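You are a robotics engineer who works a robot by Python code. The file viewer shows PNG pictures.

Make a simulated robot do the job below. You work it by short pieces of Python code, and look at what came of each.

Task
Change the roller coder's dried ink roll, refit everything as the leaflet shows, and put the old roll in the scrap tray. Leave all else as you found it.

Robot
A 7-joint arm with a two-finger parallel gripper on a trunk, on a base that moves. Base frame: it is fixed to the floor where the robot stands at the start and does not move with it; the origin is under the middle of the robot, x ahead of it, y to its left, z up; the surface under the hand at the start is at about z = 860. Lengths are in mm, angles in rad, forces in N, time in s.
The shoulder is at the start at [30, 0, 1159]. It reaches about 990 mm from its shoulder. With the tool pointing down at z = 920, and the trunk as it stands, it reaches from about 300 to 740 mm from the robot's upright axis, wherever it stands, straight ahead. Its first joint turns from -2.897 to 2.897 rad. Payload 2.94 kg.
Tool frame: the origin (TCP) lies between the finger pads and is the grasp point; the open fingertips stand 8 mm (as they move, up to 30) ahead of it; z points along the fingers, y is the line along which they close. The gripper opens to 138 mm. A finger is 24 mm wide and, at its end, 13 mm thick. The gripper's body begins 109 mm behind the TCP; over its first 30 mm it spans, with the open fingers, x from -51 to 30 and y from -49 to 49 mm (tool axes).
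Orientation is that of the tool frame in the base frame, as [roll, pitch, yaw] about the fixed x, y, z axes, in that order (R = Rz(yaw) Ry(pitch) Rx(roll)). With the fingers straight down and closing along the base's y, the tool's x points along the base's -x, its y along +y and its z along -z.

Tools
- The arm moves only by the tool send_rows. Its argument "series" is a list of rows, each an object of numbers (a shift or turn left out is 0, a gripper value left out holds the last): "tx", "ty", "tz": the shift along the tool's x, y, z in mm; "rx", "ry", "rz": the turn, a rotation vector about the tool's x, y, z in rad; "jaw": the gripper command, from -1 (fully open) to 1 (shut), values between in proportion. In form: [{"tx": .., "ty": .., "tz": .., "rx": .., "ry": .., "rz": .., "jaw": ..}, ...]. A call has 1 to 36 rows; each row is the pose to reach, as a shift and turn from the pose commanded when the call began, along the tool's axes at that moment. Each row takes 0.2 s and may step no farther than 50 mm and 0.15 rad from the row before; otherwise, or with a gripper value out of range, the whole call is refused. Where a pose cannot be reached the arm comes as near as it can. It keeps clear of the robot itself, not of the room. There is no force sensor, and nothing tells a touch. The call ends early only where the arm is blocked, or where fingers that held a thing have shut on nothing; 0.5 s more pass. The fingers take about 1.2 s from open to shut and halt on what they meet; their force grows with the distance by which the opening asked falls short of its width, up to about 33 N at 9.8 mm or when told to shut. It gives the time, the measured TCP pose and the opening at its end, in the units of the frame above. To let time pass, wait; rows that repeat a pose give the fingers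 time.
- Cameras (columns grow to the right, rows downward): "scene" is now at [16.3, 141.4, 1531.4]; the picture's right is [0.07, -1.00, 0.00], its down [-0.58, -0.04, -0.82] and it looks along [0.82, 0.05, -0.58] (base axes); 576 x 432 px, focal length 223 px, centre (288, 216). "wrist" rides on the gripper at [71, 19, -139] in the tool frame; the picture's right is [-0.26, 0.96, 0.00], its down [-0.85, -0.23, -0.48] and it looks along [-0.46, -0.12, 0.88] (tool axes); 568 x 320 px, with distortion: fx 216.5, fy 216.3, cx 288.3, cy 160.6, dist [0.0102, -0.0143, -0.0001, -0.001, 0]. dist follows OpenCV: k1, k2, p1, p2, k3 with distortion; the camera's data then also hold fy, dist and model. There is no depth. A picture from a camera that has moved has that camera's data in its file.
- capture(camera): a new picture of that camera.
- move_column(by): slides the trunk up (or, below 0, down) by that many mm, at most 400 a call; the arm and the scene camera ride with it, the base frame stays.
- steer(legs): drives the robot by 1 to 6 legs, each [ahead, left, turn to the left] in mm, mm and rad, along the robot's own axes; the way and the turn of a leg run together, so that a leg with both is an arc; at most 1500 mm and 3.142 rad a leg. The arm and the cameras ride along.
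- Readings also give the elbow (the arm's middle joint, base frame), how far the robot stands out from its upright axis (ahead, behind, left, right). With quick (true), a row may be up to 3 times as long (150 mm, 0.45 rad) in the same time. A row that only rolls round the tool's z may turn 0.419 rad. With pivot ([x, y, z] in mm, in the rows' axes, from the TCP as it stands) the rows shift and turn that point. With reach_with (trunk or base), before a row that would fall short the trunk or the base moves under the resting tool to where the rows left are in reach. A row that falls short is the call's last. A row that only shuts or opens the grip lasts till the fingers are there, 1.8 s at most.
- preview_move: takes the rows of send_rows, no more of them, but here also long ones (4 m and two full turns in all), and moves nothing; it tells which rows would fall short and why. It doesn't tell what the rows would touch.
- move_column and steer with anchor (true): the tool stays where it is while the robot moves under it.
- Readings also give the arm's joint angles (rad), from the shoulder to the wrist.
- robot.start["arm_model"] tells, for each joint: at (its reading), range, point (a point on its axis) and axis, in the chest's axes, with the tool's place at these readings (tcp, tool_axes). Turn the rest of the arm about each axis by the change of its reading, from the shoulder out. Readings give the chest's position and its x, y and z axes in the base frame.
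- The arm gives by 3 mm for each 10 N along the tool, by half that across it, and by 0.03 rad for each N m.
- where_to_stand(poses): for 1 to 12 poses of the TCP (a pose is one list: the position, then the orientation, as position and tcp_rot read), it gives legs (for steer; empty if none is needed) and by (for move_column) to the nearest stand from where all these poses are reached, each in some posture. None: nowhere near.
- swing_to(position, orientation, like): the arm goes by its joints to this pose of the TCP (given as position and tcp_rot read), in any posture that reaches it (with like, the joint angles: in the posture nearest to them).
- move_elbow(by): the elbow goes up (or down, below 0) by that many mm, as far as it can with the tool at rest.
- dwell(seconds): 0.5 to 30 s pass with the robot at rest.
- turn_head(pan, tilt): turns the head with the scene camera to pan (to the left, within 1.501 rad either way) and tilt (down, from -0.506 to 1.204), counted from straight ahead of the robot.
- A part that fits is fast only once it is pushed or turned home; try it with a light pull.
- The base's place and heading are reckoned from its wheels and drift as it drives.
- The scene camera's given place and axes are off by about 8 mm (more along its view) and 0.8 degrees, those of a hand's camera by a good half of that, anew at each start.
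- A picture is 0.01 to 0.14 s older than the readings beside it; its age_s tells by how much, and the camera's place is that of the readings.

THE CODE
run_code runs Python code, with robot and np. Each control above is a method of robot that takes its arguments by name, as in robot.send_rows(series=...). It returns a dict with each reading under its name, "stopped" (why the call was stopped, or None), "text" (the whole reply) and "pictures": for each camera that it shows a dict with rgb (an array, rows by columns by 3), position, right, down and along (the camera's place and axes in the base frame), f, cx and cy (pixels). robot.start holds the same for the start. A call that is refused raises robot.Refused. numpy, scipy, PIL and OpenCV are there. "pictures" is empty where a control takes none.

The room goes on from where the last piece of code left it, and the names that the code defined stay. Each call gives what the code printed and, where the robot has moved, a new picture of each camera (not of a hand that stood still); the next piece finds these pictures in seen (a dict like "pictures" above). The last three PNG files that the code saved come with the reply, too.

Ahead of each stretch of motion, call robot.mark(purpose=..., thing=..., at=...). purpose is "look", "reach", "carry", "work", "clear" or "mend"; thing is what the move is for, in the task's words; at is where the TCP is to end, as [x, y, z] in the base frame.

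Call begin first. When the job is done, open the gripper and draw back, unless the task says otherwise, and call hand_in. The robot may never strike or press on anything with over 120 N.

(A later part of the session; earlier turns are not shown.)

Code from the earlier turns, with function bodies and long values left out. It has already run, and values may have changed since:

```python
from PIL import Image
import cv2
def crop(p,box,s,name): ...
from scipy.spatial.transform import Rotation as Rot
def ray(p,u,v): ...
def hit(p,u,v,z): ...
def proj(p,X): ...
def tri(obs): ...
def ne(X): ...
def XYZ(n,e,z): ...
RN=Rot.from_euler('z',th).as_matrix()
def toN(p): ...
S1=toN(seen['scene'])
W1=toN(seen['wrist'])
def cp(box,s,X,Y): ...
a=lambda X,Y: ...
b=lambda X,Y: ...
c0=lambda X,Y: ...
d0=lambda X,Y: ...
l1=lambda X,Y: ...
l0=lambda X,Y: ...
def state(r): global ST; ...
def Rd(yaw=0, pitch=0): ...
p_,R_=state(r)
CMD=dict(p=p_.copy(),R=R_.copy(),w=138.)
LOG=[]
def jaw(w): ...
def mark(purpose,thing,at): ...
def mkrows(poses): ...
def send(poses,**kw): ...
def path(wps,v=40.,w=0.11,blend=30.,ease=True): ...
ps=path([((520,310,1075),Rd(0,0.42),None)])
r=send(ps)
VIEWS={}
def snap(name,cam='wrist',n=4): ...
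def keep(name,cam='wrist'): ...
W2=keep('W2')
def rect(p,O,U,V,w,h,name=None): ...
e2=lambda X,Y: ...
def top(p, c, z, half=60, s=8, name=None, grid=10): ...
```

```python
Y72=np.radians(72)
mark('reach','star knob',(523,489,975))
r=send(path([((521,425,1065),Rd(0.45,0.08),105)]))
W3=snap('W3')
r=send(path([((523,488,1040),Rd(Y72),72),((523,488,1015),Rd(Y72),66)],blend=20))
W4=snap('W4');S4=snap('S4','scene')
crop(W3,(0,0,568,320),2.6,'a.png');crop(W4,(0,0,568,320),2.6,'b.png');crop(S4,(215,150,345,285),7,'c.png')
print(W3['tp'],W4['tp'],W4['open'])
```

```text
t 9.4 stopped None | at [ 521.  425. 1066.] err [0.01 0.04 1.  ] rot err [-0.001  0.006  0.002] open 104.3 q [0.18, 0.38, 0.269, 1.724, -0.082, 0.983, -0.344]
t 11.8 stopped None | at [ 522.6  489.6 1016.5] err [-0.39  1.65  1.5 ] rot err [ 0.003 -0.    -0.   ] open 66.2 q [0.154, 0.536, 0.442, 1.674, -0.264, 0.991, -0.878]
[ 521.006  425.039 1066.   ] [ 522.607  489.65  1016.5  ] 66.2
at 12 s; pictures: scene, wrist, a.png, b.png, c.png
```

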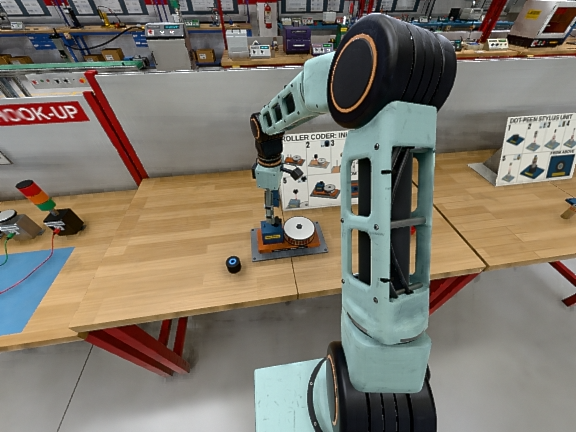

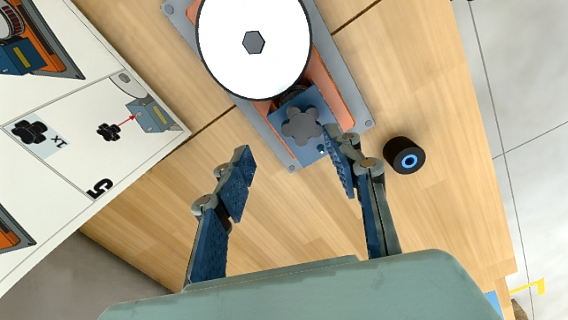

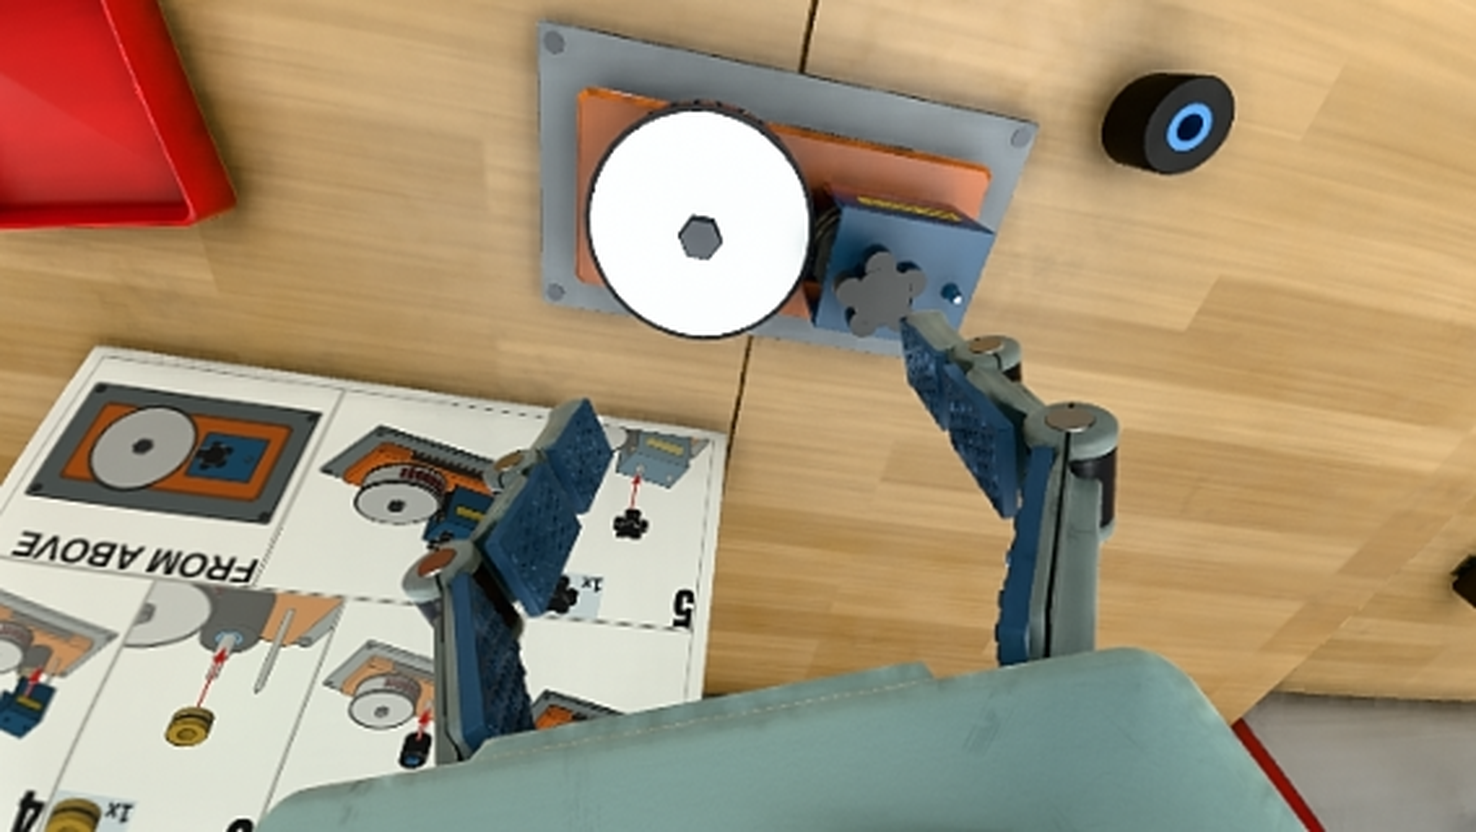

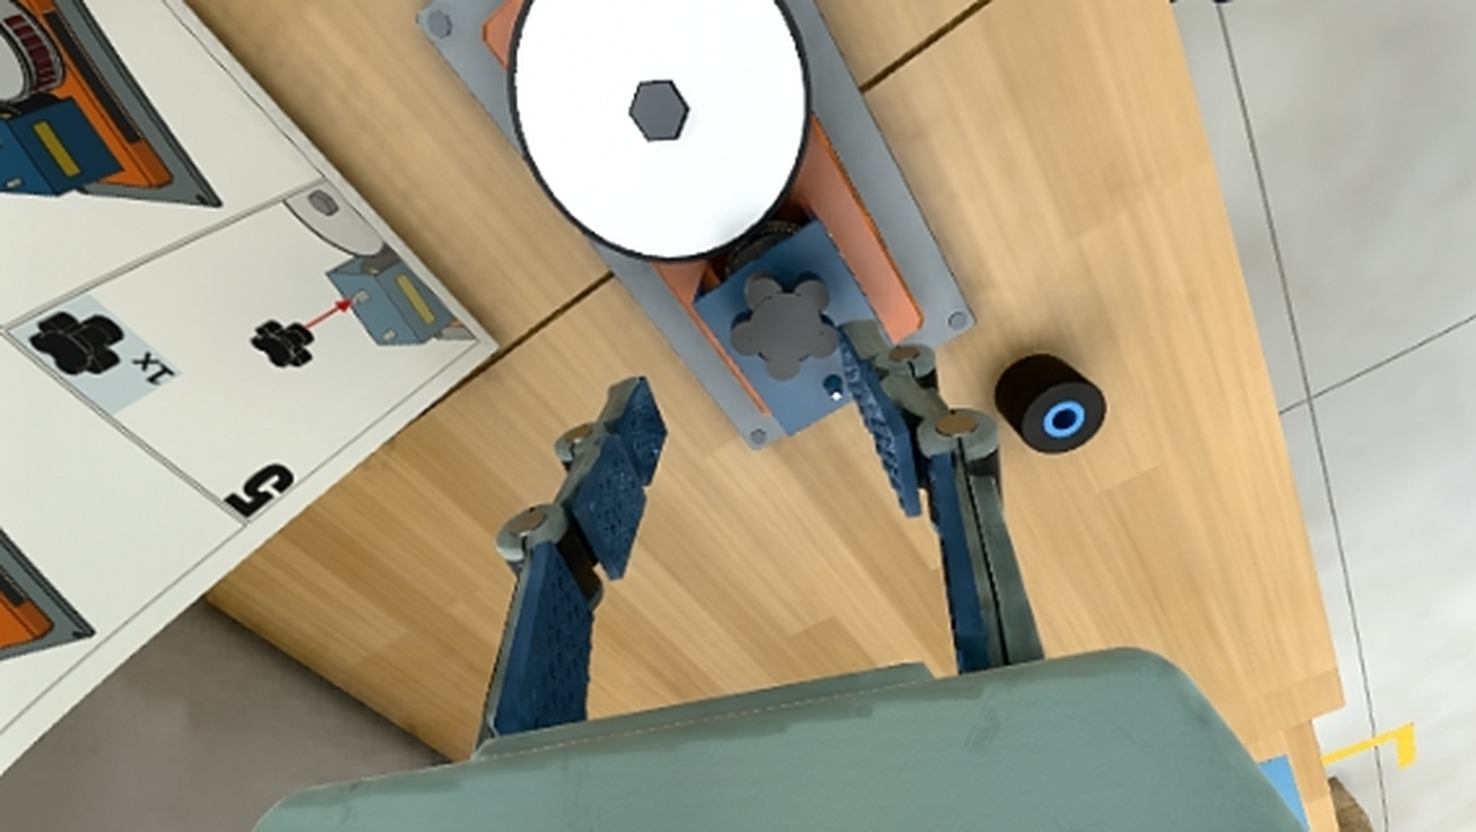

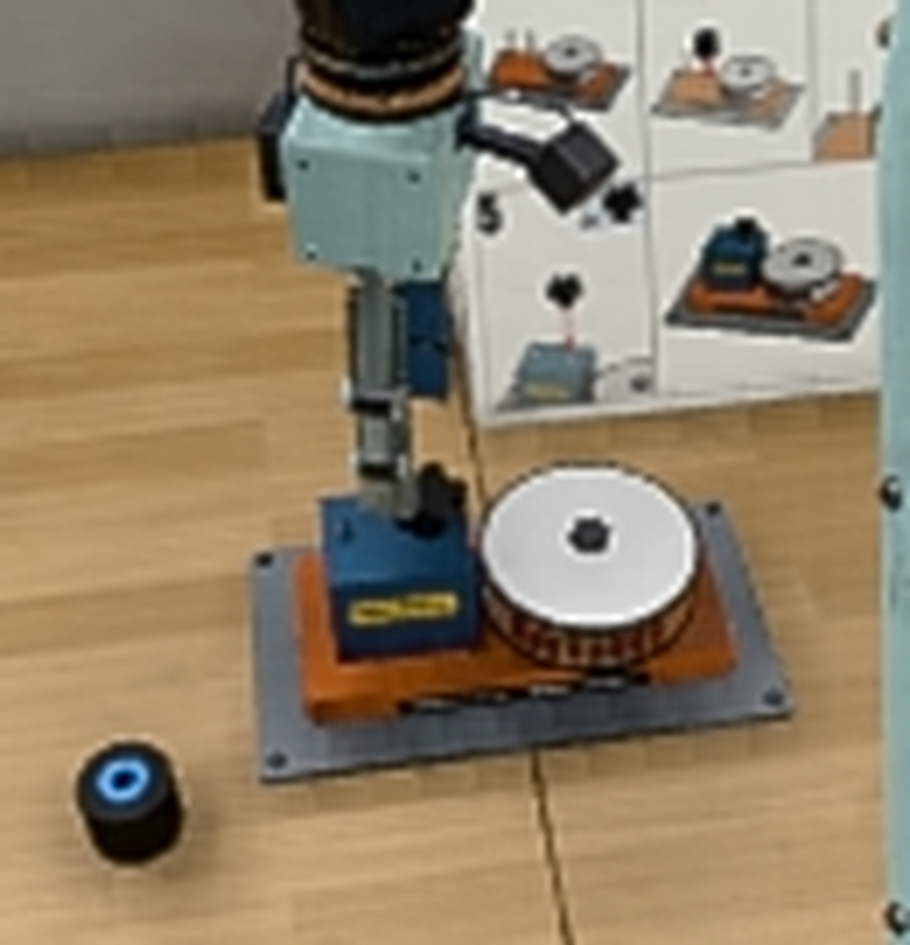

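```python
crop(W3,(200,0,480,180),5,'a.png');crop(W4,(150,0,430,190),5,'b.png');crop(W4,(220,70,380,190),9,'c.png')
for k in ['W2','W3','W4']:
    q=VIEWS[k];print(q['tR'].T@(q['position']-q['tp']),q['tR'].T@q['right'],q['tR'].T@q['down'],q['tR'].T@q['along'])
print(robot.capture(camera='wrist')['text'])
```

```text
[  70.155   18.607 -138.66 ] [-0.263  0.965 -0.   ] [-0.848 -0.231 -0.477] [-0.46  -0.125  0.879]
[  70.992   17.961 -139.703] [-0.261  0.965 -0.002] [-0.849 -0.23  -0.477] [-0.46  -0.122  0.879]
[  71.784   17.983 -138.705] [-0.262  0.965  0.   ] [-0.849 -0.23  -0.475] [-0.458 -0.124  0.88 ]
taken
at 12 s; pictures: a.png, b.png, c.png
```

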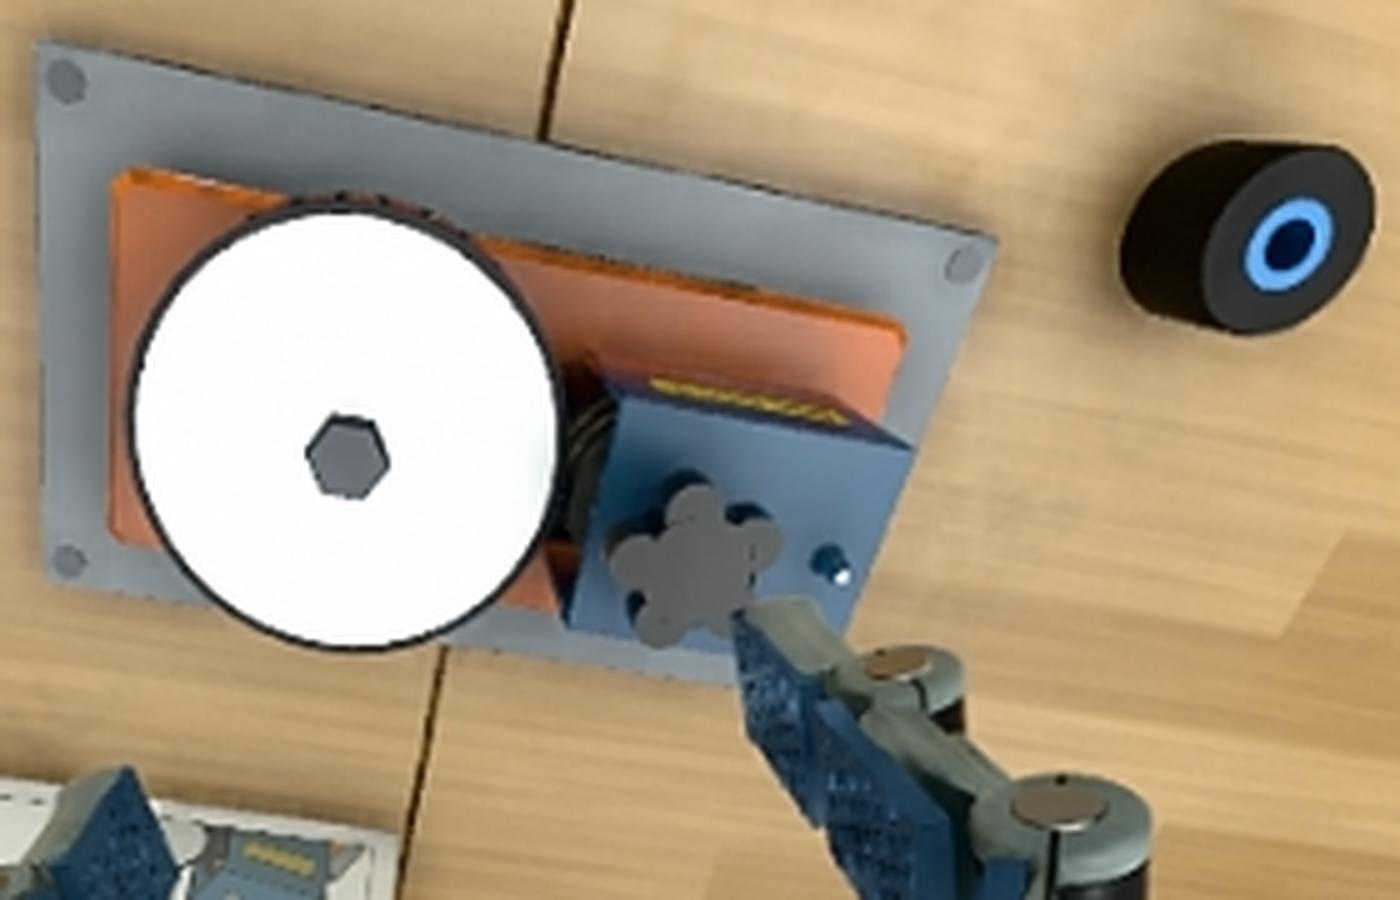

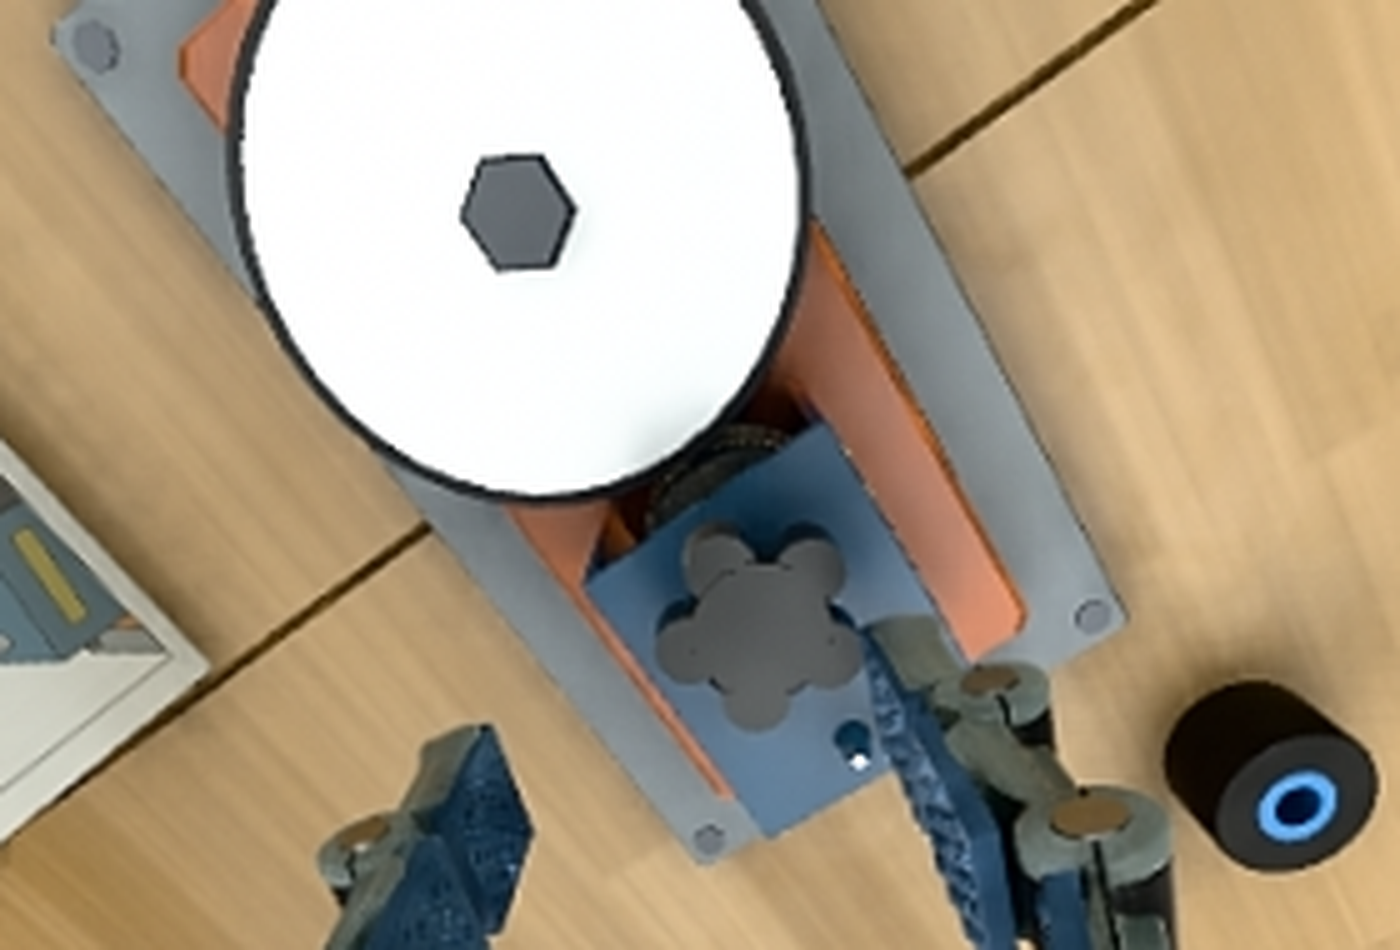

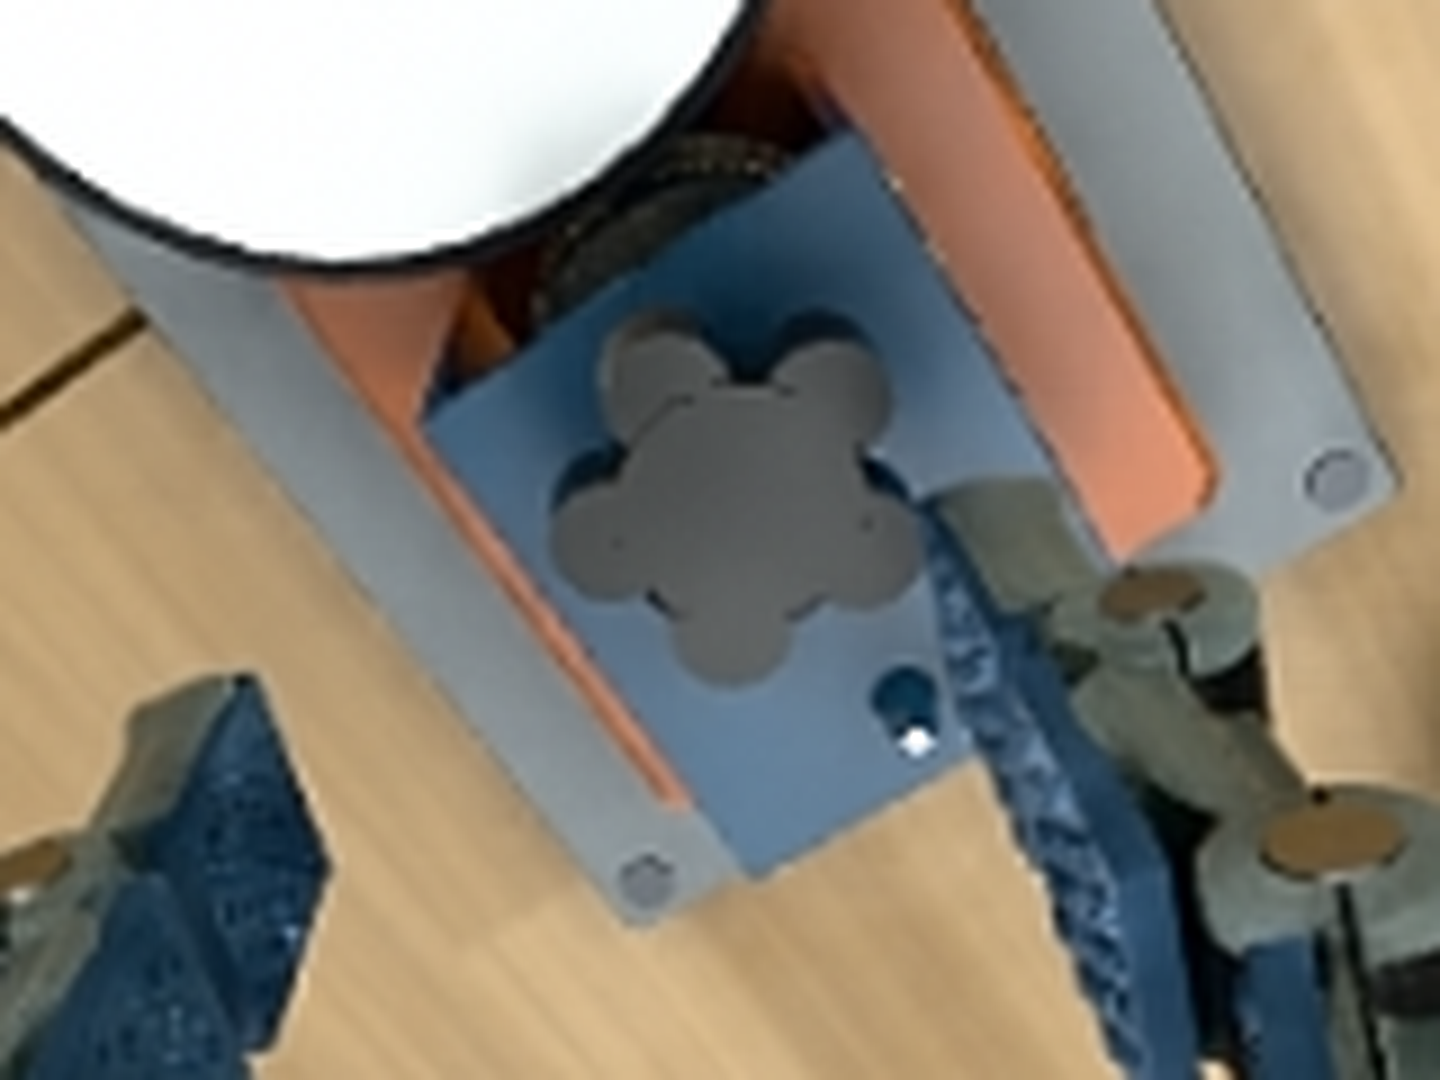

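```python
from scipy.optimize import least_squares
VIEWS['W1']=W1
OBS=[]
def ob(view,box,s,**pts):
    for k,(X,Y) in pts.items(): OBS.append((view,k,box[0]+X/s,box[1]+Y/s))
ob('W1',(368,90),6,sFL=(867,293),sFR=(80,479),sBR=(109,758),knob=(845,733),pin=(950,668),hFL=(973,555),hBR=(690,755))
ob('W2',(270,0),6,sBR=(98,461),knob=(1103,150),pin=(1304,43),hBR=(860,296),hBL=(1265,179),hexa=(497,205))
ob('W3',(200,0),5,sFR=(66,81),sFL=(964,264),sBR=(68,562),hexa=(347,459),pin=(842,576),hFL=(915,450),hFR=(620,396),hBR=(567,628),roll=(1290,244),knob=(696,566))
ob('W4',(150,0),5,sBR=(96,46),hexa=(518,212),roll=(1297,805))
ob('W4',(220,70),9,sFL=(1338,482),sBL=(647,882),knob=(740,504),pin=(915,741),hFR=(858,127),hBR=(420,427),hBL=(757,884))
# fingertips: (opening, side, xsign, u, v)
FO=[(66.2,-1,1,220+252/9,70+676/9),(66.2,-1,-1,220+332/9,70+868/9),(66.2,1,1,220+918/9,70+500/9),
    (104.3,-1,1,200+130/5,765/5),(104.3,-1,-1,200+180/5,868/5),(104.3,1,1,200+731/5,613/5),(104.3,1,-1,200+746/5,737/5),
    (137.8,1,1,368+27/6,90+195/6),(137.8,1,-1,368+41/6,90+358/6)]
CT=np.array([71,18.5,-139.]); 
CR=np.array([[-0.262,0.965,0],[-0.8487,-0.2305,-0.476],[-0.4594,-0.1245,0.8795]]).T
CR=Rot.from_matrix(CR).as_matrix()
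def camR(p): return Rot.from_matrix(np.stack([p['right'],p['down'],p['along']],1)).as_matrix()
def corr(p,x,dv=np.zeros(6)):
    R=camR(p);q=dict(p);q['position']=p['position']+R@x[:3]+dv[:3]
    R=Rot.from_rotvec(dv[3:]).as_matrix()@R@Rot.from_rotvec(x[3:6]).as_matrix()
    q['right'],q['down'],q['along']=R.T;return q
TC0=dict(W4);TC0['position']=CT;TC0['right'],TC0['down'],TC0['along']=CR.T
def BA(usef=True,show=True):
    global XC,PT,DV
    vs=sorted({o[0] for o in OBS}); ks=sorted({o[1] for o in OBS if sum(q[1]==o[1] for q in OBS)>1})
    ws=sorted({f[0] for f in FO})
    X0=[tri([(VIEWS[v],u,w) for v,k2,u,w in OBS if k2==k])[0] for k in ks]
    x0=np.r_[np.zeros(6+6*len(vs)),np.ravel(X0),[20]*len(ws),12]
    def f(x):
        dv=x[6:6+6*len(vs)].reshape(-1,6);X=x[6+6*len(vs):6+6*len(vs)+3*len(ks)].reshape(-1,3);ex=x[-len(ws)-1:-1]
        cs={v:corr(VIEWS[v],x,dv[i]) for i,v in enumerate(vs)}
        res=[(proj(cs[v],X[ks.index(k)])[0]-[u,w])/0.3 for v,k,u,w in OBS if k in ks]
        tc=corr(TC0,x)
        res+=[(proj(tc,[xs*x[-1],sd*w/2,ex[ws.index(w)]])[0]-[u,v])/(0.7 if usef else 100) for w,sd,xs,u,v in FO]
        return np.r_[np.ravel(res),x[:3]/4,x[3:6]/0.008,np.ravel(dv[:,:3])/0.35,np.ravel(dv[:,3:])/0.0012]
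    s=least_squares(f,x0,x_scale='jac');x=s.x
    cov=np.linalg.pinv(s.jac.T@s.jac);sd=np.sqrt(np.diag(cov))
    XC=x[:6];DV={v:x[6+6*i:12+6*i] for i,v in enumerate(vs)}
    o=6+6*len(vs);PT={k:x[o+3*i:o+3*i+3] for i,k in enumerate(ks)}
    no=sum(q[1] in ks for q in OBS)
    print('cam',XC[:3],XC[3:]*1000,'sd',sd[:3],sd[3:6]*1000,'rms px',np.sqrt(np.mean(s.fun[:2*no]**2))*.3,'ext',dict(zip(ws,x[-len(ws)-1:-1].round(1))),x[-1])
    print('finger res',(s.fun[2*no:2*no+2*len(FO)]*(0.7 if usef else 100)).round(1))
    if show:
        for i,k in enumerate(ks): print(k,PT[k].round(1),sd[o+3*i:o+3*i+3].round(1))
        for v in vs: print(v,DV[v][:3],DV[v][3:]*1000)
BA(False);BA(True)
```

```text
cam [ -0.539  -3.13  -12.209] [3.988 1.03  2.46 ] sd [1.163 1.469 1.822] [2.504 2.297 2.403] rms px 0.20508969523827078 ext {66.2: np.float64(29.5), 104.3: np.float64(23.7), 137.8: np.float64(11.1)} 11.736633510453032
finger res [ 2.3 -0.1  2.   0.4  1.1  0.8  3.  -0.1  2.8  1.1  0.6  0.2  1.4  0.4
  0.2 -0.1  0.3 -0.4]
hBL [532.1 533.3 950.8] [1.3 1.3 3.1]
hBR [532.7 462.2 950.6] [1.2 0.9 2.8]
hFL [474.7 532.5 949.9] [1.  1.  2.9]
hFR [475.4 460.7 950.4] [1.  0.9 3.8]
hexa [504.6 400.6 935.9] [1.1 0.9 2.9]
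knob [503.5 481.  976.8] [1.1 0.9 2.7]
pin [503.8 521.4 961.9] [1.1 1.  2.8]
roll [415.  635.9 895.3] [1.1 2.7 4.3]
sBR [572.  315.9 866. ] [1.4 1.3 3. ]
sFL [436.8 566.6 866. ] [1.  1.  3.2]
sFR [440.3 314.  865.1] [1.  1.1 3. ]
W1 [ 0.06  -0.032  0.044] [-0.015 -0.329 -0.617]
W2 [-0.183 -0.127 -0.198] [-0.336  0.656  0.589]
W3 [ 0.147  0.279 -0.137] [ 0.459 -0.132  0.096]
W4 [-0.024 -0.12   0.291] [-0.129 -0.173 -0.169]
cam [  0.651  -0.644 -13.783] [5.671 3.054 0.292] sd [0.455 0.932 1.366] [2.317 2.077 1.97 ] rms px 0.20560430717163486 ext {66.2: np.float64(25.3), 104.3: np.float64(19.4), 137.8: np.float64(5.6)} 11.469583940795953
finger res [ 0.3 -0.3 -0.1  0.  -0.2  0.5  0.6 -0.2  0.3  0.8 -0.4  0.   0.3 -0.1
 -0.1  0.3 -0.  -0.1]
hBL [531.4 534.5 954.1] [0.9 1.2 2.2]
hBR [532.4 463.6 953.6] [0.7 0.5 1.8]
hFL [474.3 533.6 953.1] [0.6 0.9 2. ]
hFR [475.2 461.9 954.1] [0.5 0.7 3. ]
hexa [504.5 402.1 938.7] [0.6 0.4 1.8]
knob [503.2 482.4 979.8] [0.5 0.6 1.7]
pin [503.3 522.6 965.1] [0.6 0.8 1.9]
roll [414.3 637.1 897.9] [0.8 2.6 3.7]
sBR [571.9 317.7 869.2] [1.  0.6 1.9]
sFL [436.2 567.5 869.5] [0.7 0.9 2.2]
sFR [440.4 315.5 868.5] [0.7 0.6 2. ]
W1 [ 0.061 -0.051  0.047] [-0.2   -0.41  -0.639]
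W2 [-0.186  0.038 -0.194] [0.214 0.697 0.761]
W3 [-0.114  0.266 -0.197] [0.172 0.62  0.243]
W4 [ 0.239 -0.254  0.344] [-0.203 -0.733 -0.315]
at 12 s; pictures: none, as the robot has not moved
```

```python
def cv_(name): return corr(VIEWS[name],XC,DV.get(name,np.zeros(6)))
def mask_hand(p):
    m=np.ones((320,568),np.uint8)*255
    tc=corr(TC0,XC);w=p.get('open',137.8)
    for sd in(-1,1):
        pts=[[x,sd*y,z] for x in(-17,17) for y,z in((w/2-3,34),(w/2+18,34),(w/2+32,-30),(w/2-3,-40),(10,-100),(60,-100))]
        cv2.fillConvexPoly(m,cv2.convexHull(proj(tc,pts).astype(np.int32)),0)
    cv2.fillPoly(m,[np.array([[85,320],[105,295],[440,240],[470,255],[510,320]])],0)
    m[:3]=0;m[-3:]=0;m[:,:3]=0;m[:,-3:]=0
    return m
def automatch(tag,views,O,U,V,w,h,valid=None,hp=14,thr=0.85,maxn=60):
    ims={};ms={}
    for v in views:
        c=cv_(v);ims[v]=cv2.cvtColor(rect(c,O,U,V,w,h),cv2.COLOR_RGB2GRAY)
        c2=dict(c);c2['rgb']=mask_hand(c);m=rect(c2,O,U,V,w,h)>250
        if valid is not None: m&=valid
        ms[v]=cv2.erode(m.astype(np.uint8),np.ones((2*hp+9,2*hp+9),np.uint8),borderValue=0)
    ref=views[0];cnt=0
    pts=cv2.goodFeaturesToTrack(cv2.GaussianBlur(ims[ref],(0,0),1.5),maxn,0.01,hp*1.3,mask=(ms[ref]&(sum(ms[v] for v in views[1:])>0)).astype(np.uint8),blockSize=11)
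    if pts is None: return
    for i,(x,y) in enumerate(pts[:,0].astype(int)):
        T=ims[ref][y-hp:y+hp+1,x-hp:x+hp+1];got=[(ref,x,y)]
        for v in views[1:]:
            if not ms[v][y,x]: continue
            R=cv2.matchTemplate(ims[v][y-hp-4:y+hp+5,x-hp-4:x+hp+5],T,cv2.TM_CCOEFF_NORMED)
            _,mx,_,(a,b)=cv2.minMaxLoc(R)
            if mx<thr or min(a,b)==0 or max(a,b)==8: continue
            dx=.5*(R[b,a-1]-R[b,a+1])/(R[b,a-1]-2*mx+R[b,a+1]);dy=.5*(R[b-1,a]-R[b+1,a])/(R[b-1,a]-2*mx+R[b+1,a])
            got.append((v,x+a-4+dx,y+b-4+dy))
        if len(got)>1:
            cnt+=1
            for v,xx,yy in got:
                u,vv=proj(cv_(v),np.array(O)+(xx+.5)/w*np.array(U)+(yy+.5)/h*np.array(V))[0];OBS.append((v,f'_{tag}{i}',u,vv))
    print(tag,cnt);return ims
def BA(show=True,fsd=0.004):
    global XC,PT,DV
    vs=sorted({o[0] for o in OBS}); from collections import Counter
    C=Counter(o[1] for o in OBS);ks=sorted(k for k in C if C[k]>1);ki={k:i for i,k in enumerate(ks)}
    ws=sorted({f[0] for f in FO})
    X0=[tri([(cv_(v),u,w) for v,k2,u,w in OBS if k2==k])[0] for k in ks]
    by={v:([ki[o[1]] for o in OBS if o[0]==v and o[1] in ki],np.array([o[2:] for o in OBS if o[0]==v and o[1] in ki])) for v in vs}
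    x0=np.r_[XC[:6],0,np.zeros(6*len(vs)),np.ravel(X0),[20]*len(ws),12];o=7+6*len(vs)
    def f(x):
        dv=x[7:o].reshape(-1,6);X=x[o:o+3*len(ks)].reshape(-1,3);ex=x[-len(ws)-1:-1]
        res=[((proj(corr(VIEWS[v],x[:7],dv[i]),X[by[v][0]])-by[v][1])/0.3).ravel() for i,v in enumerate(vs)]
        tc=corr(TC0,x[:7])
        res+=[((proj(tc,[[xs*x[-1],sd*w/2,ex[ws.index(w)]] for w,sd,xs,u,v in FO])-np.array(FO)[:,3:])/0.7).ravel()]
        return np.r_[np.concatenate(res),x[:2]/4,x[2]/10,x[3:6]/0.008,x[6]/fsd,np.ravel(dv[:,:3])/0.35,np.ravel(dv[:,3:])/0.0012,(ex[-1]-7.7)/0.7]
    s=least_squares(f,x0,x_scale='jac',loss='soft_l1',f_scale=2);x=s.x
    sd=np.sqrt(np.diag(np.linalg.pinv(s.jac.T@s.jac)))
    XC=x[:7];DV={v:x[7+6*i:13+6*i] for i,v in enumerate(vs)}
    PT={k:x[o+3*i:o+3*i+3] for i,k in enumerate(ks)}
    no=sum(len(b[0]) for b in by.values())
    print('cam',XC[:3],XC[3:]*1000,'sd',sd[:3],sd[3:7]*1000,'rms px',np.sqrt(np.mean(s.fun[:2*no]**2))*.3,'ext',ws,x[-len(ws)-1:].round(1))
    print('finger res',(s.fun[2*no:2*no+2*len(FO)]*0.7).round(1))
    if show:
        for i,k in enumerate(ks):
            if k[0]!='_':print(k,PT[k].round(1),sd[o+3*i:o+3*i+3].round(1))
        for v in vs: print(v,DV[v][:3].round(2),(DV[v][3:]*1000).round(1))
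def corr(p,x,dv=np.zeros(6)):
    R=camR(p);q=dict(p);q['position']=p['position']+R@x[:3]+dv[:3]
    R=Rot.from_rotvec(dv[3:]).as_matrix()@R@Rot.from_rotvec(x[3:6]).as_matrix()
    q['right'],q['down'],q['along']=R.T
    if len(x)>6: q['f']=p['f']*(1+x[6]);q['fy']=p['fy']*(1+x[6])
    return q
ob('W3',(0,0),2.6,lBL=(727,434),lBR=(95,346),lk=(631,524));ob('W4',(150,0),5,lBL=(211,665));ob('W4',(0,0),2.6,lk=(282,343));ob('W2',(0,0),1,lBL=(365.5,100),lBR=(159.5,154),lk=(343,149))
BA()
```

```text
cam [  0.315  -1.376 -13.491] [ 4.23   4.216 -0.771  1.615] sd [0.454 0.634 1.077] [2.424 2.11  2.072 3.096] rms px 0.2457064439005769 ext [66.2, 104.3, 137.8] [26.2 20.3  7.3 11.5]
finger res [ 0.4 -0.4  0.   0.1 -0.1  0.6  0.7 -0.3  0.5  0.7 -0.3  0.1  0.3  0.1
 -0.4  0.1 -0.3 -0.3]
hBL [531.6 534.8 952.8] [0.9 1.2 2. ]
hBR [532.5 463.6 952.8] [0.7 0.6 1.5]
hFL [474.3 533.8 952. ] [0.7 0.9 1.6]
hFR [475.3 462.  952.7] [0.6 0.7 2.8]
hexa [504.8 402.1 937.7] [0.7 0.4 1.5]
knob [503.3 482.4 978.8] [0.6 0.6 1.4]
lBL [652.7 440.1 876.7] [2.3 0.8 3.1]
lBR [664.3  21.6 863.9] [4.  5.2 4.7]
lk [695.4 383.7 935.5] [2.4 0.7 2.4]
pin [503.4 522.8 963.9] [0.6 0.8 1.5]
roll [414.3 636.8 897.5] [0.9 2.8 3.7]
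sBR [572.5 317.8 867.9] [1.  0.6 1.6]
sFL [436.3 567.7 868.2] [0.7 0.9 1.9]
sFR [440.8 315.5 867.1] [0.7 0.6 1.5]
W1 [ 0.08 -0.12 -0.01] [-0.6 -0.2 -1.1]
W2 [-0.27  0.17 -0.07] [-0.3  0.5  1.2]
W3 [-0.07  0.13 -0.27] [ 1.   0.9 -0.2]
W4 [ 0.26 -0.18  0.38] [-0.2 -0.9 -0. ]
at 12 s; pictures: none, as the robot has not moved
```

```python
OBS[:]=[o for o in OBS if o[1] not in('lBL','lBR')]
ims=automatch('L',['W3','W4','W2'],(770,440,1060),(0,-420,0),(-115,0,-195),600,324,hp=12,thr=0.8,maxn=40)
Image.fromarray(np.vstack(list(ims.values()))).save('b.png')
ims=automatch('T',['W3','W4','W2','W1'],(700,800,861),(0,-700,0),(-420,0,0),700,420,hp=14,thr=0.85,maxn=0 or 60)
Image.fromarray(np.vstack([np.hstack(list(ims.values())[:2]),np.hstack(list(ims.values())[2:])])).save('c.png')
Image.fromarray(np.hstack([top(cv_(p),(503,482),978.8,30,8) for p in ('W2','W3','W4')])).save('a.png')
```

```text
L 23
T 23
at 12 s; pictures: b.png, c.png, a.png
```

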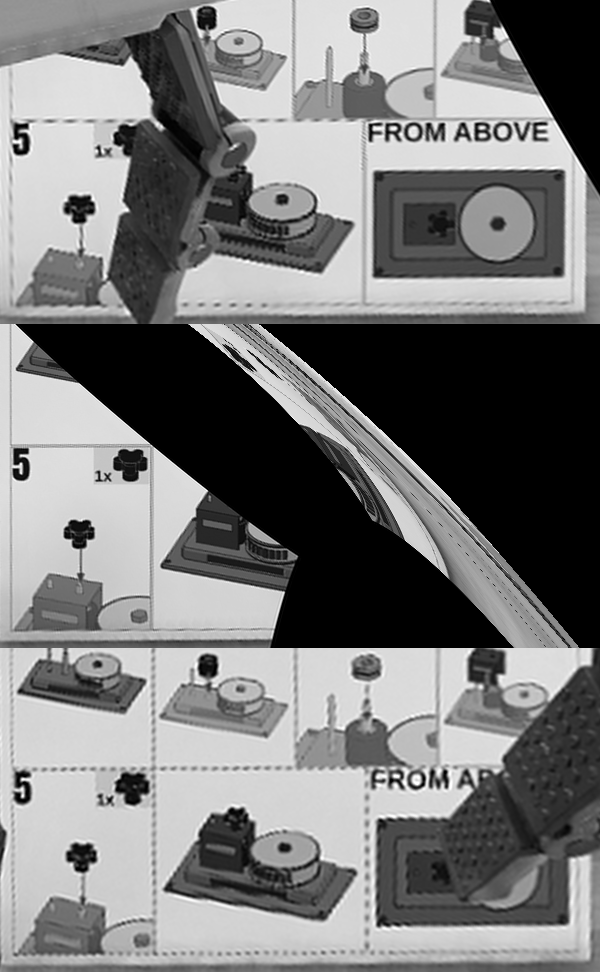

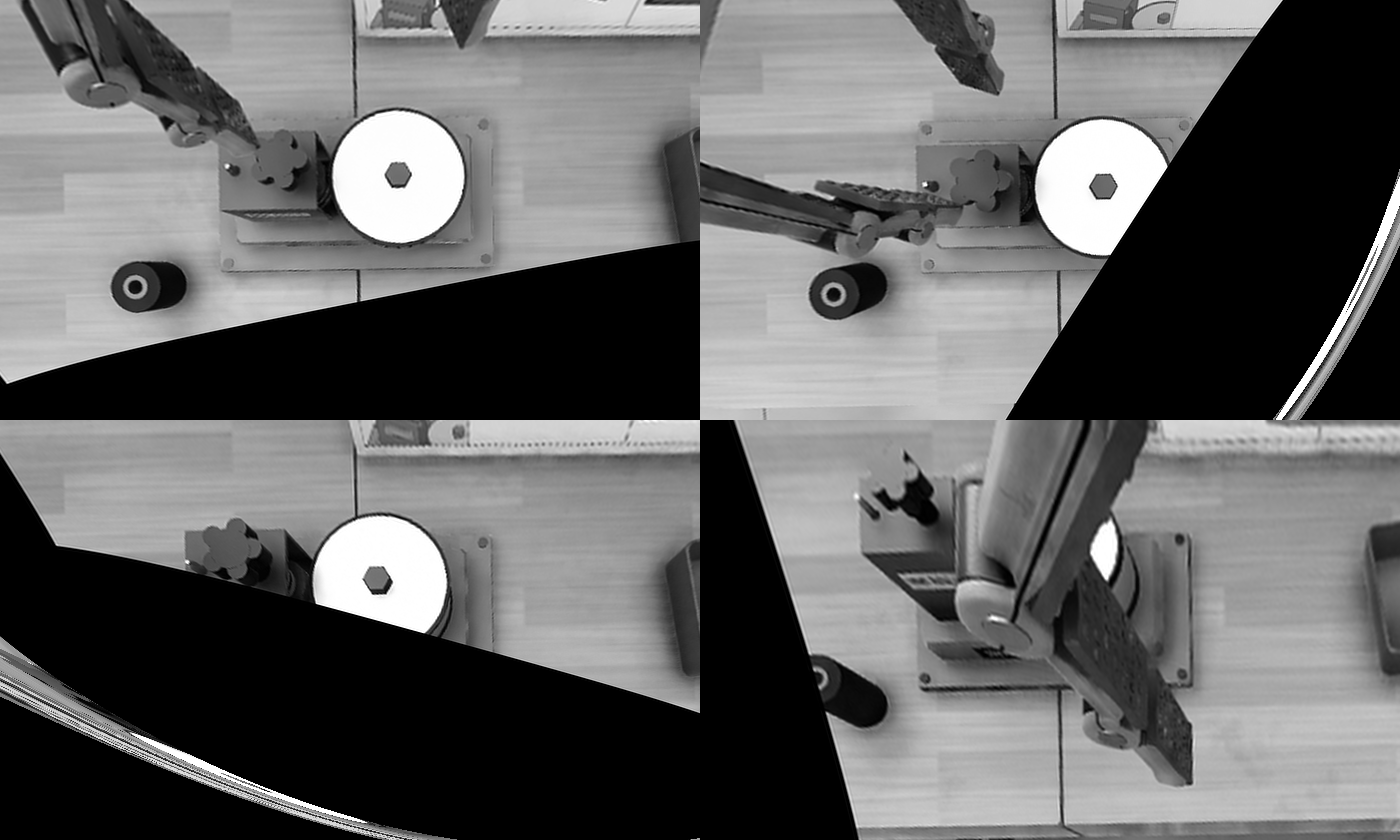

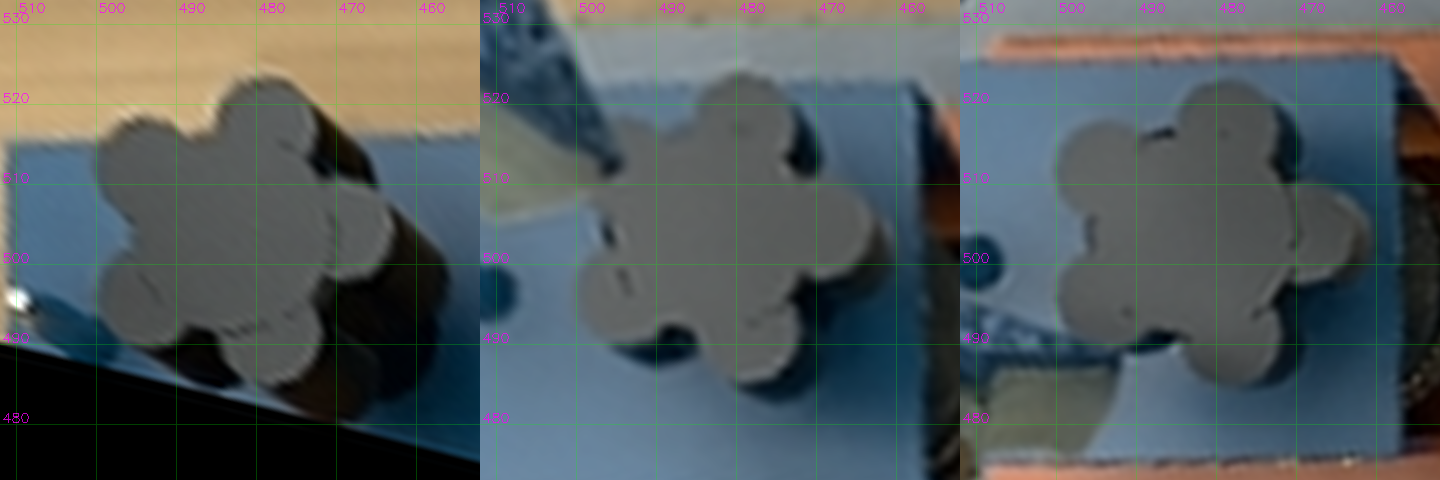

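```python
def okT(k):
    X=tri([(cv_(v),u,w) for v,k2,u,w in OBS if k2==k])[0]
    inside=(425<X[0]<590 and 300<X[1]<585) or np.hypot(X[0]-415,X[1]-650)<55
    return not inside
bad={o[1] for o in OBS if o[1].startswith('_T') and not okT(o[1])}
OBS[:]=[o for o in OBS if o[1] not in bad]
BA();print([PT[k].round(0) for k in PT if k.startswith('_T')])
Y73=np.radians(73)
r=send(path([((504.8,481.8,1014),Rd(Y73),62),((504.8,481.8,991),Rd(Y73),58)],v=14,blend=8))
W5=snap('W5');crop(W5,(200,70,380,205),8,'a.png')
Image.fromarray(np.hstack([top(cv_(p),(503,482),PT['knob'][2],40,8) for p in ('W4','W5')])).save('b.png')
```

```text
cam [  0.791  -1.341 -12.261] [ 5.028  2.049 -0.516 -3.694] sd [0.417 0.616 1.038] [2.379 1.927 2.049 2.832] rms px 0.2269437406030929 ext [66.2, 104.3, 137.8] [26.4 20.5  7.3 11.5]
finger res [ 0.4 -0.3 -0.   0.1 -0.2  0.6  0.7 -0.3  0.5  0.7 -0.4  0.1  0.3  0.1
 -0.3  0.1 -0.3 -0.3]
hBL [531.6 534.8 952.5] [0.9 1.2 1.9]
hBR [532.4 463.5 952.7] [0.7 0.6 1.4]
hFL [474.4 533.7 951.9] [0.7 0.9 1.6]
hFR [475.2 461.9 953. ] [0.6 0.7 2.8]
hexa [504.6 402.  937.7] [0.6 0.4 1.5]
knob [503.2 482.4 978.7] [0.6 0.6 1.3]
lk [694.7 383.3 936.3] [2.3 0.6 2.3]
pin [503.4 522.7 963.8] [0.6 0.8 1.4]
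roll [414.4 636.4 897.7] [0.9 2.7 3.6]
sBR [572.  317.5 868.2] [1.  0.6 1.6]
sFL [436.2 567.5 868.2] [0.7 0.9 1.8]
sFR [440.5 315.3 867.4] [0.7 0.6 1.5]
W1 [ 0.07 -0.09  0.04] [-0.4 -0.2 -1.2]
W2 [-0.23  0.1  -0.1 ] [-0.1  0.9  1.8]
W3 [-0.05  0.2  -0.31] [ 0.6  0.4 -0.1]
W4 [ 0.21 -0.21  0.4 ] [-0.2 -1.  -0.3]
[array([664., 180., 876.]), array([675., 244., 856.]), array([668., 401., 863.]), array([552., 135., 867.]), array([634., 443., 860.]), array([622., 279., 857.]), array([543., 148., 862.]), array([509., 291., 855.]), array([496., 271., 860.]), array([535., 294., 862.]), array([531., 163., 858.]), array([613., 435., 860.]), array([463., 586., 861.]), array([418., 556., 863.]), array([567., 151., 859.]), array([658., 437., 875.]), array([662., 420., 881.])]
t 13.5 stopped None | at [504.5 481.2 991.7] err [-0.33 -0.55  0.7 ] rot err [ 0.002 -0.003 -0.003] open 57.3 q [0.171, 0.524, 0.436, 1.775, -0.272, 0.901, -0.887]
at 14 s; pictures: scene, wrist, a.png, b.png
```

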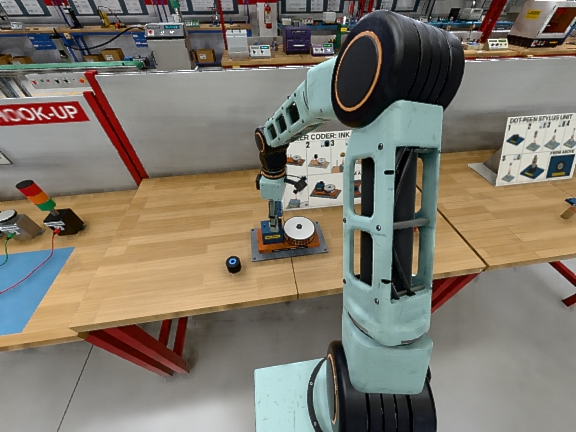

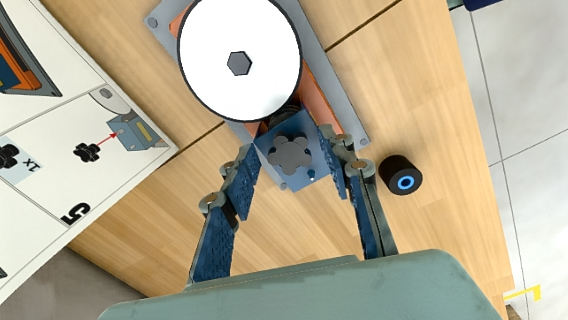

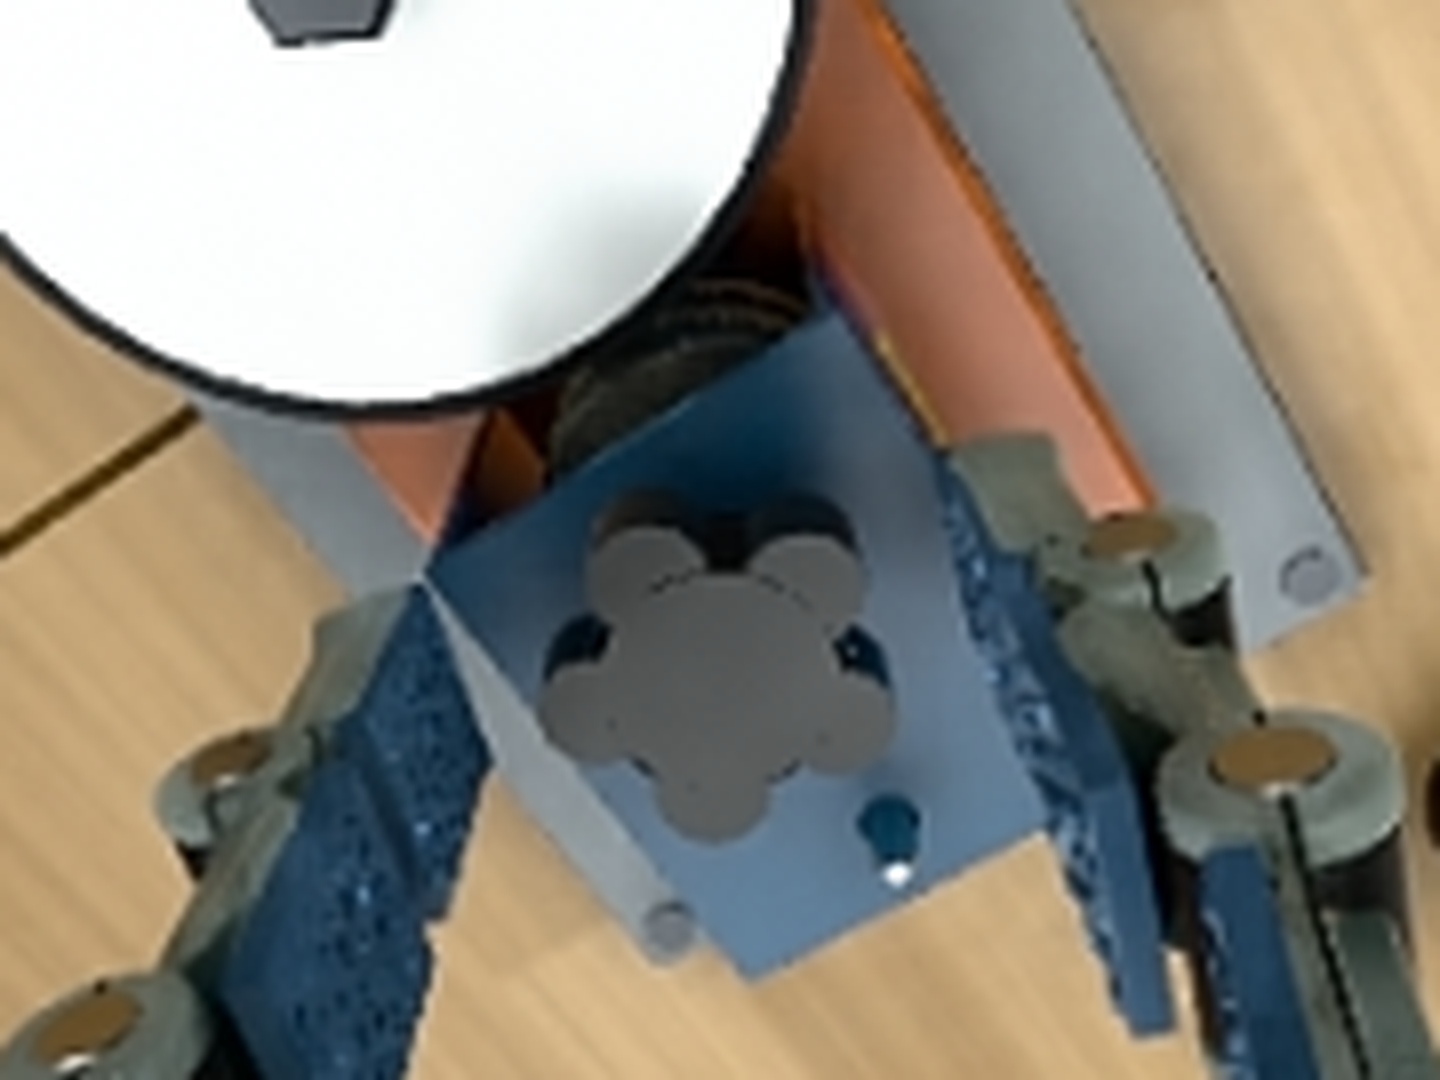

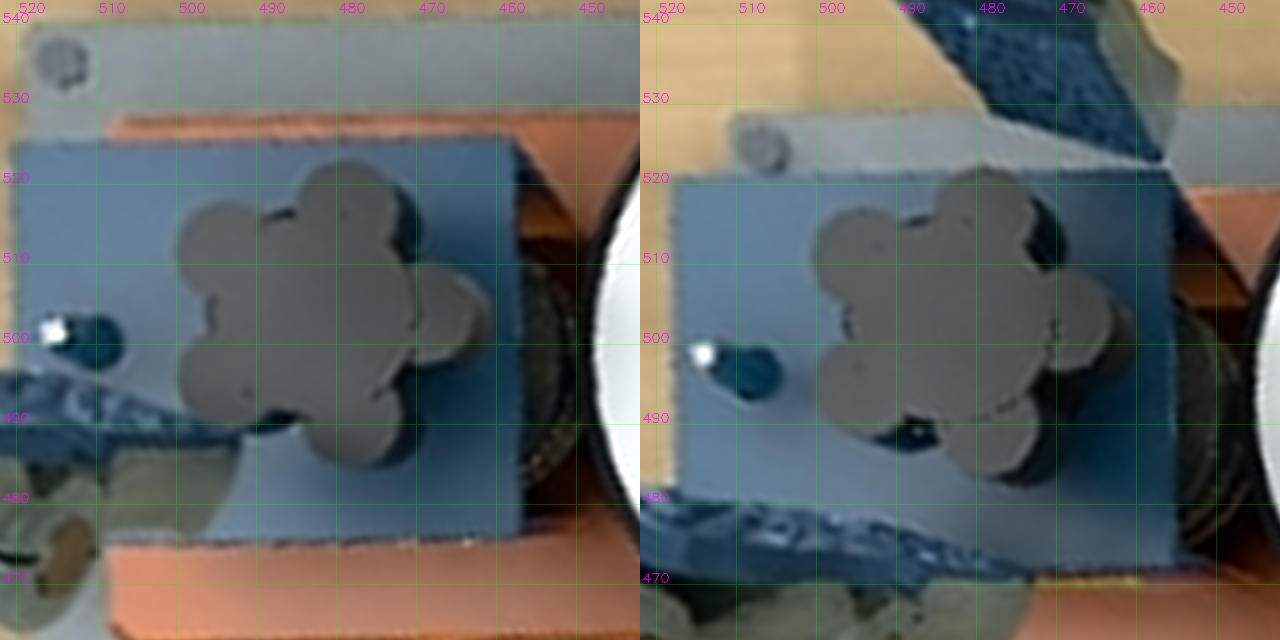

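```python
ob('W5',(200,70),8,sFL=(1309,576),sBL=(670,927),pin=(897,873),hFR=(838,312),hBR=(420,568),hBL=(751,983),knob=(720,678))
def grip(w): return send([(CMD['p'],CMD['R'],w)])
def rel(dn=0,de=0,dz=0): return CMD['p']+np.array([dn,de,dz])
r=grip(22)
W6=snap('W6')
KG=dict(CMD)
mark('work','star knob',rel(dz=30))
r=send([(rel(dz=d),CMD['R'],None) for d in(2,4,6)])
W7=snap('W7')
def side(names,box,s,name):
    Image.fromarray(np.hstack([cv2.resize(VIEWS[n]['rgb'][box[1]:box[3],box[0]:box[2]],None,fx=s,fy=s,interpolation=cv2.INTER_LANCZOS4) for n in names])).save(name)
side(['W6','W7'],(235,90,345,205),7,'a.png')
print(W5['position'],W6['position'],W7['position'])
```

```text
t 14.3 stopped None | at [504.2 481.4 991.7] err [-0.61 -0.4   0.7 ] rot err [ 0.001 -0.001 -0.006] open 36.7 q [0.171, 0.524, 0.436, 1.775, -0.272, 0.902, -0.887]
t 15.2 stopped None | at [504.2 481.4 991.7] err [-0.61 -0.4  -5.3 ] rot err [-0.001 -0.    -0.006] open 36.7 q [0.171, 0.52, 0.436, 1.777, -0.271, 0.902, -0.885]
[ 464.562  417.845 1131.6  ] [ 464.282  417.992 1131.7  ] [ 464.426  418.131 1131.7  ]
at 15 s; pictures: scene, wrist, a.png
```

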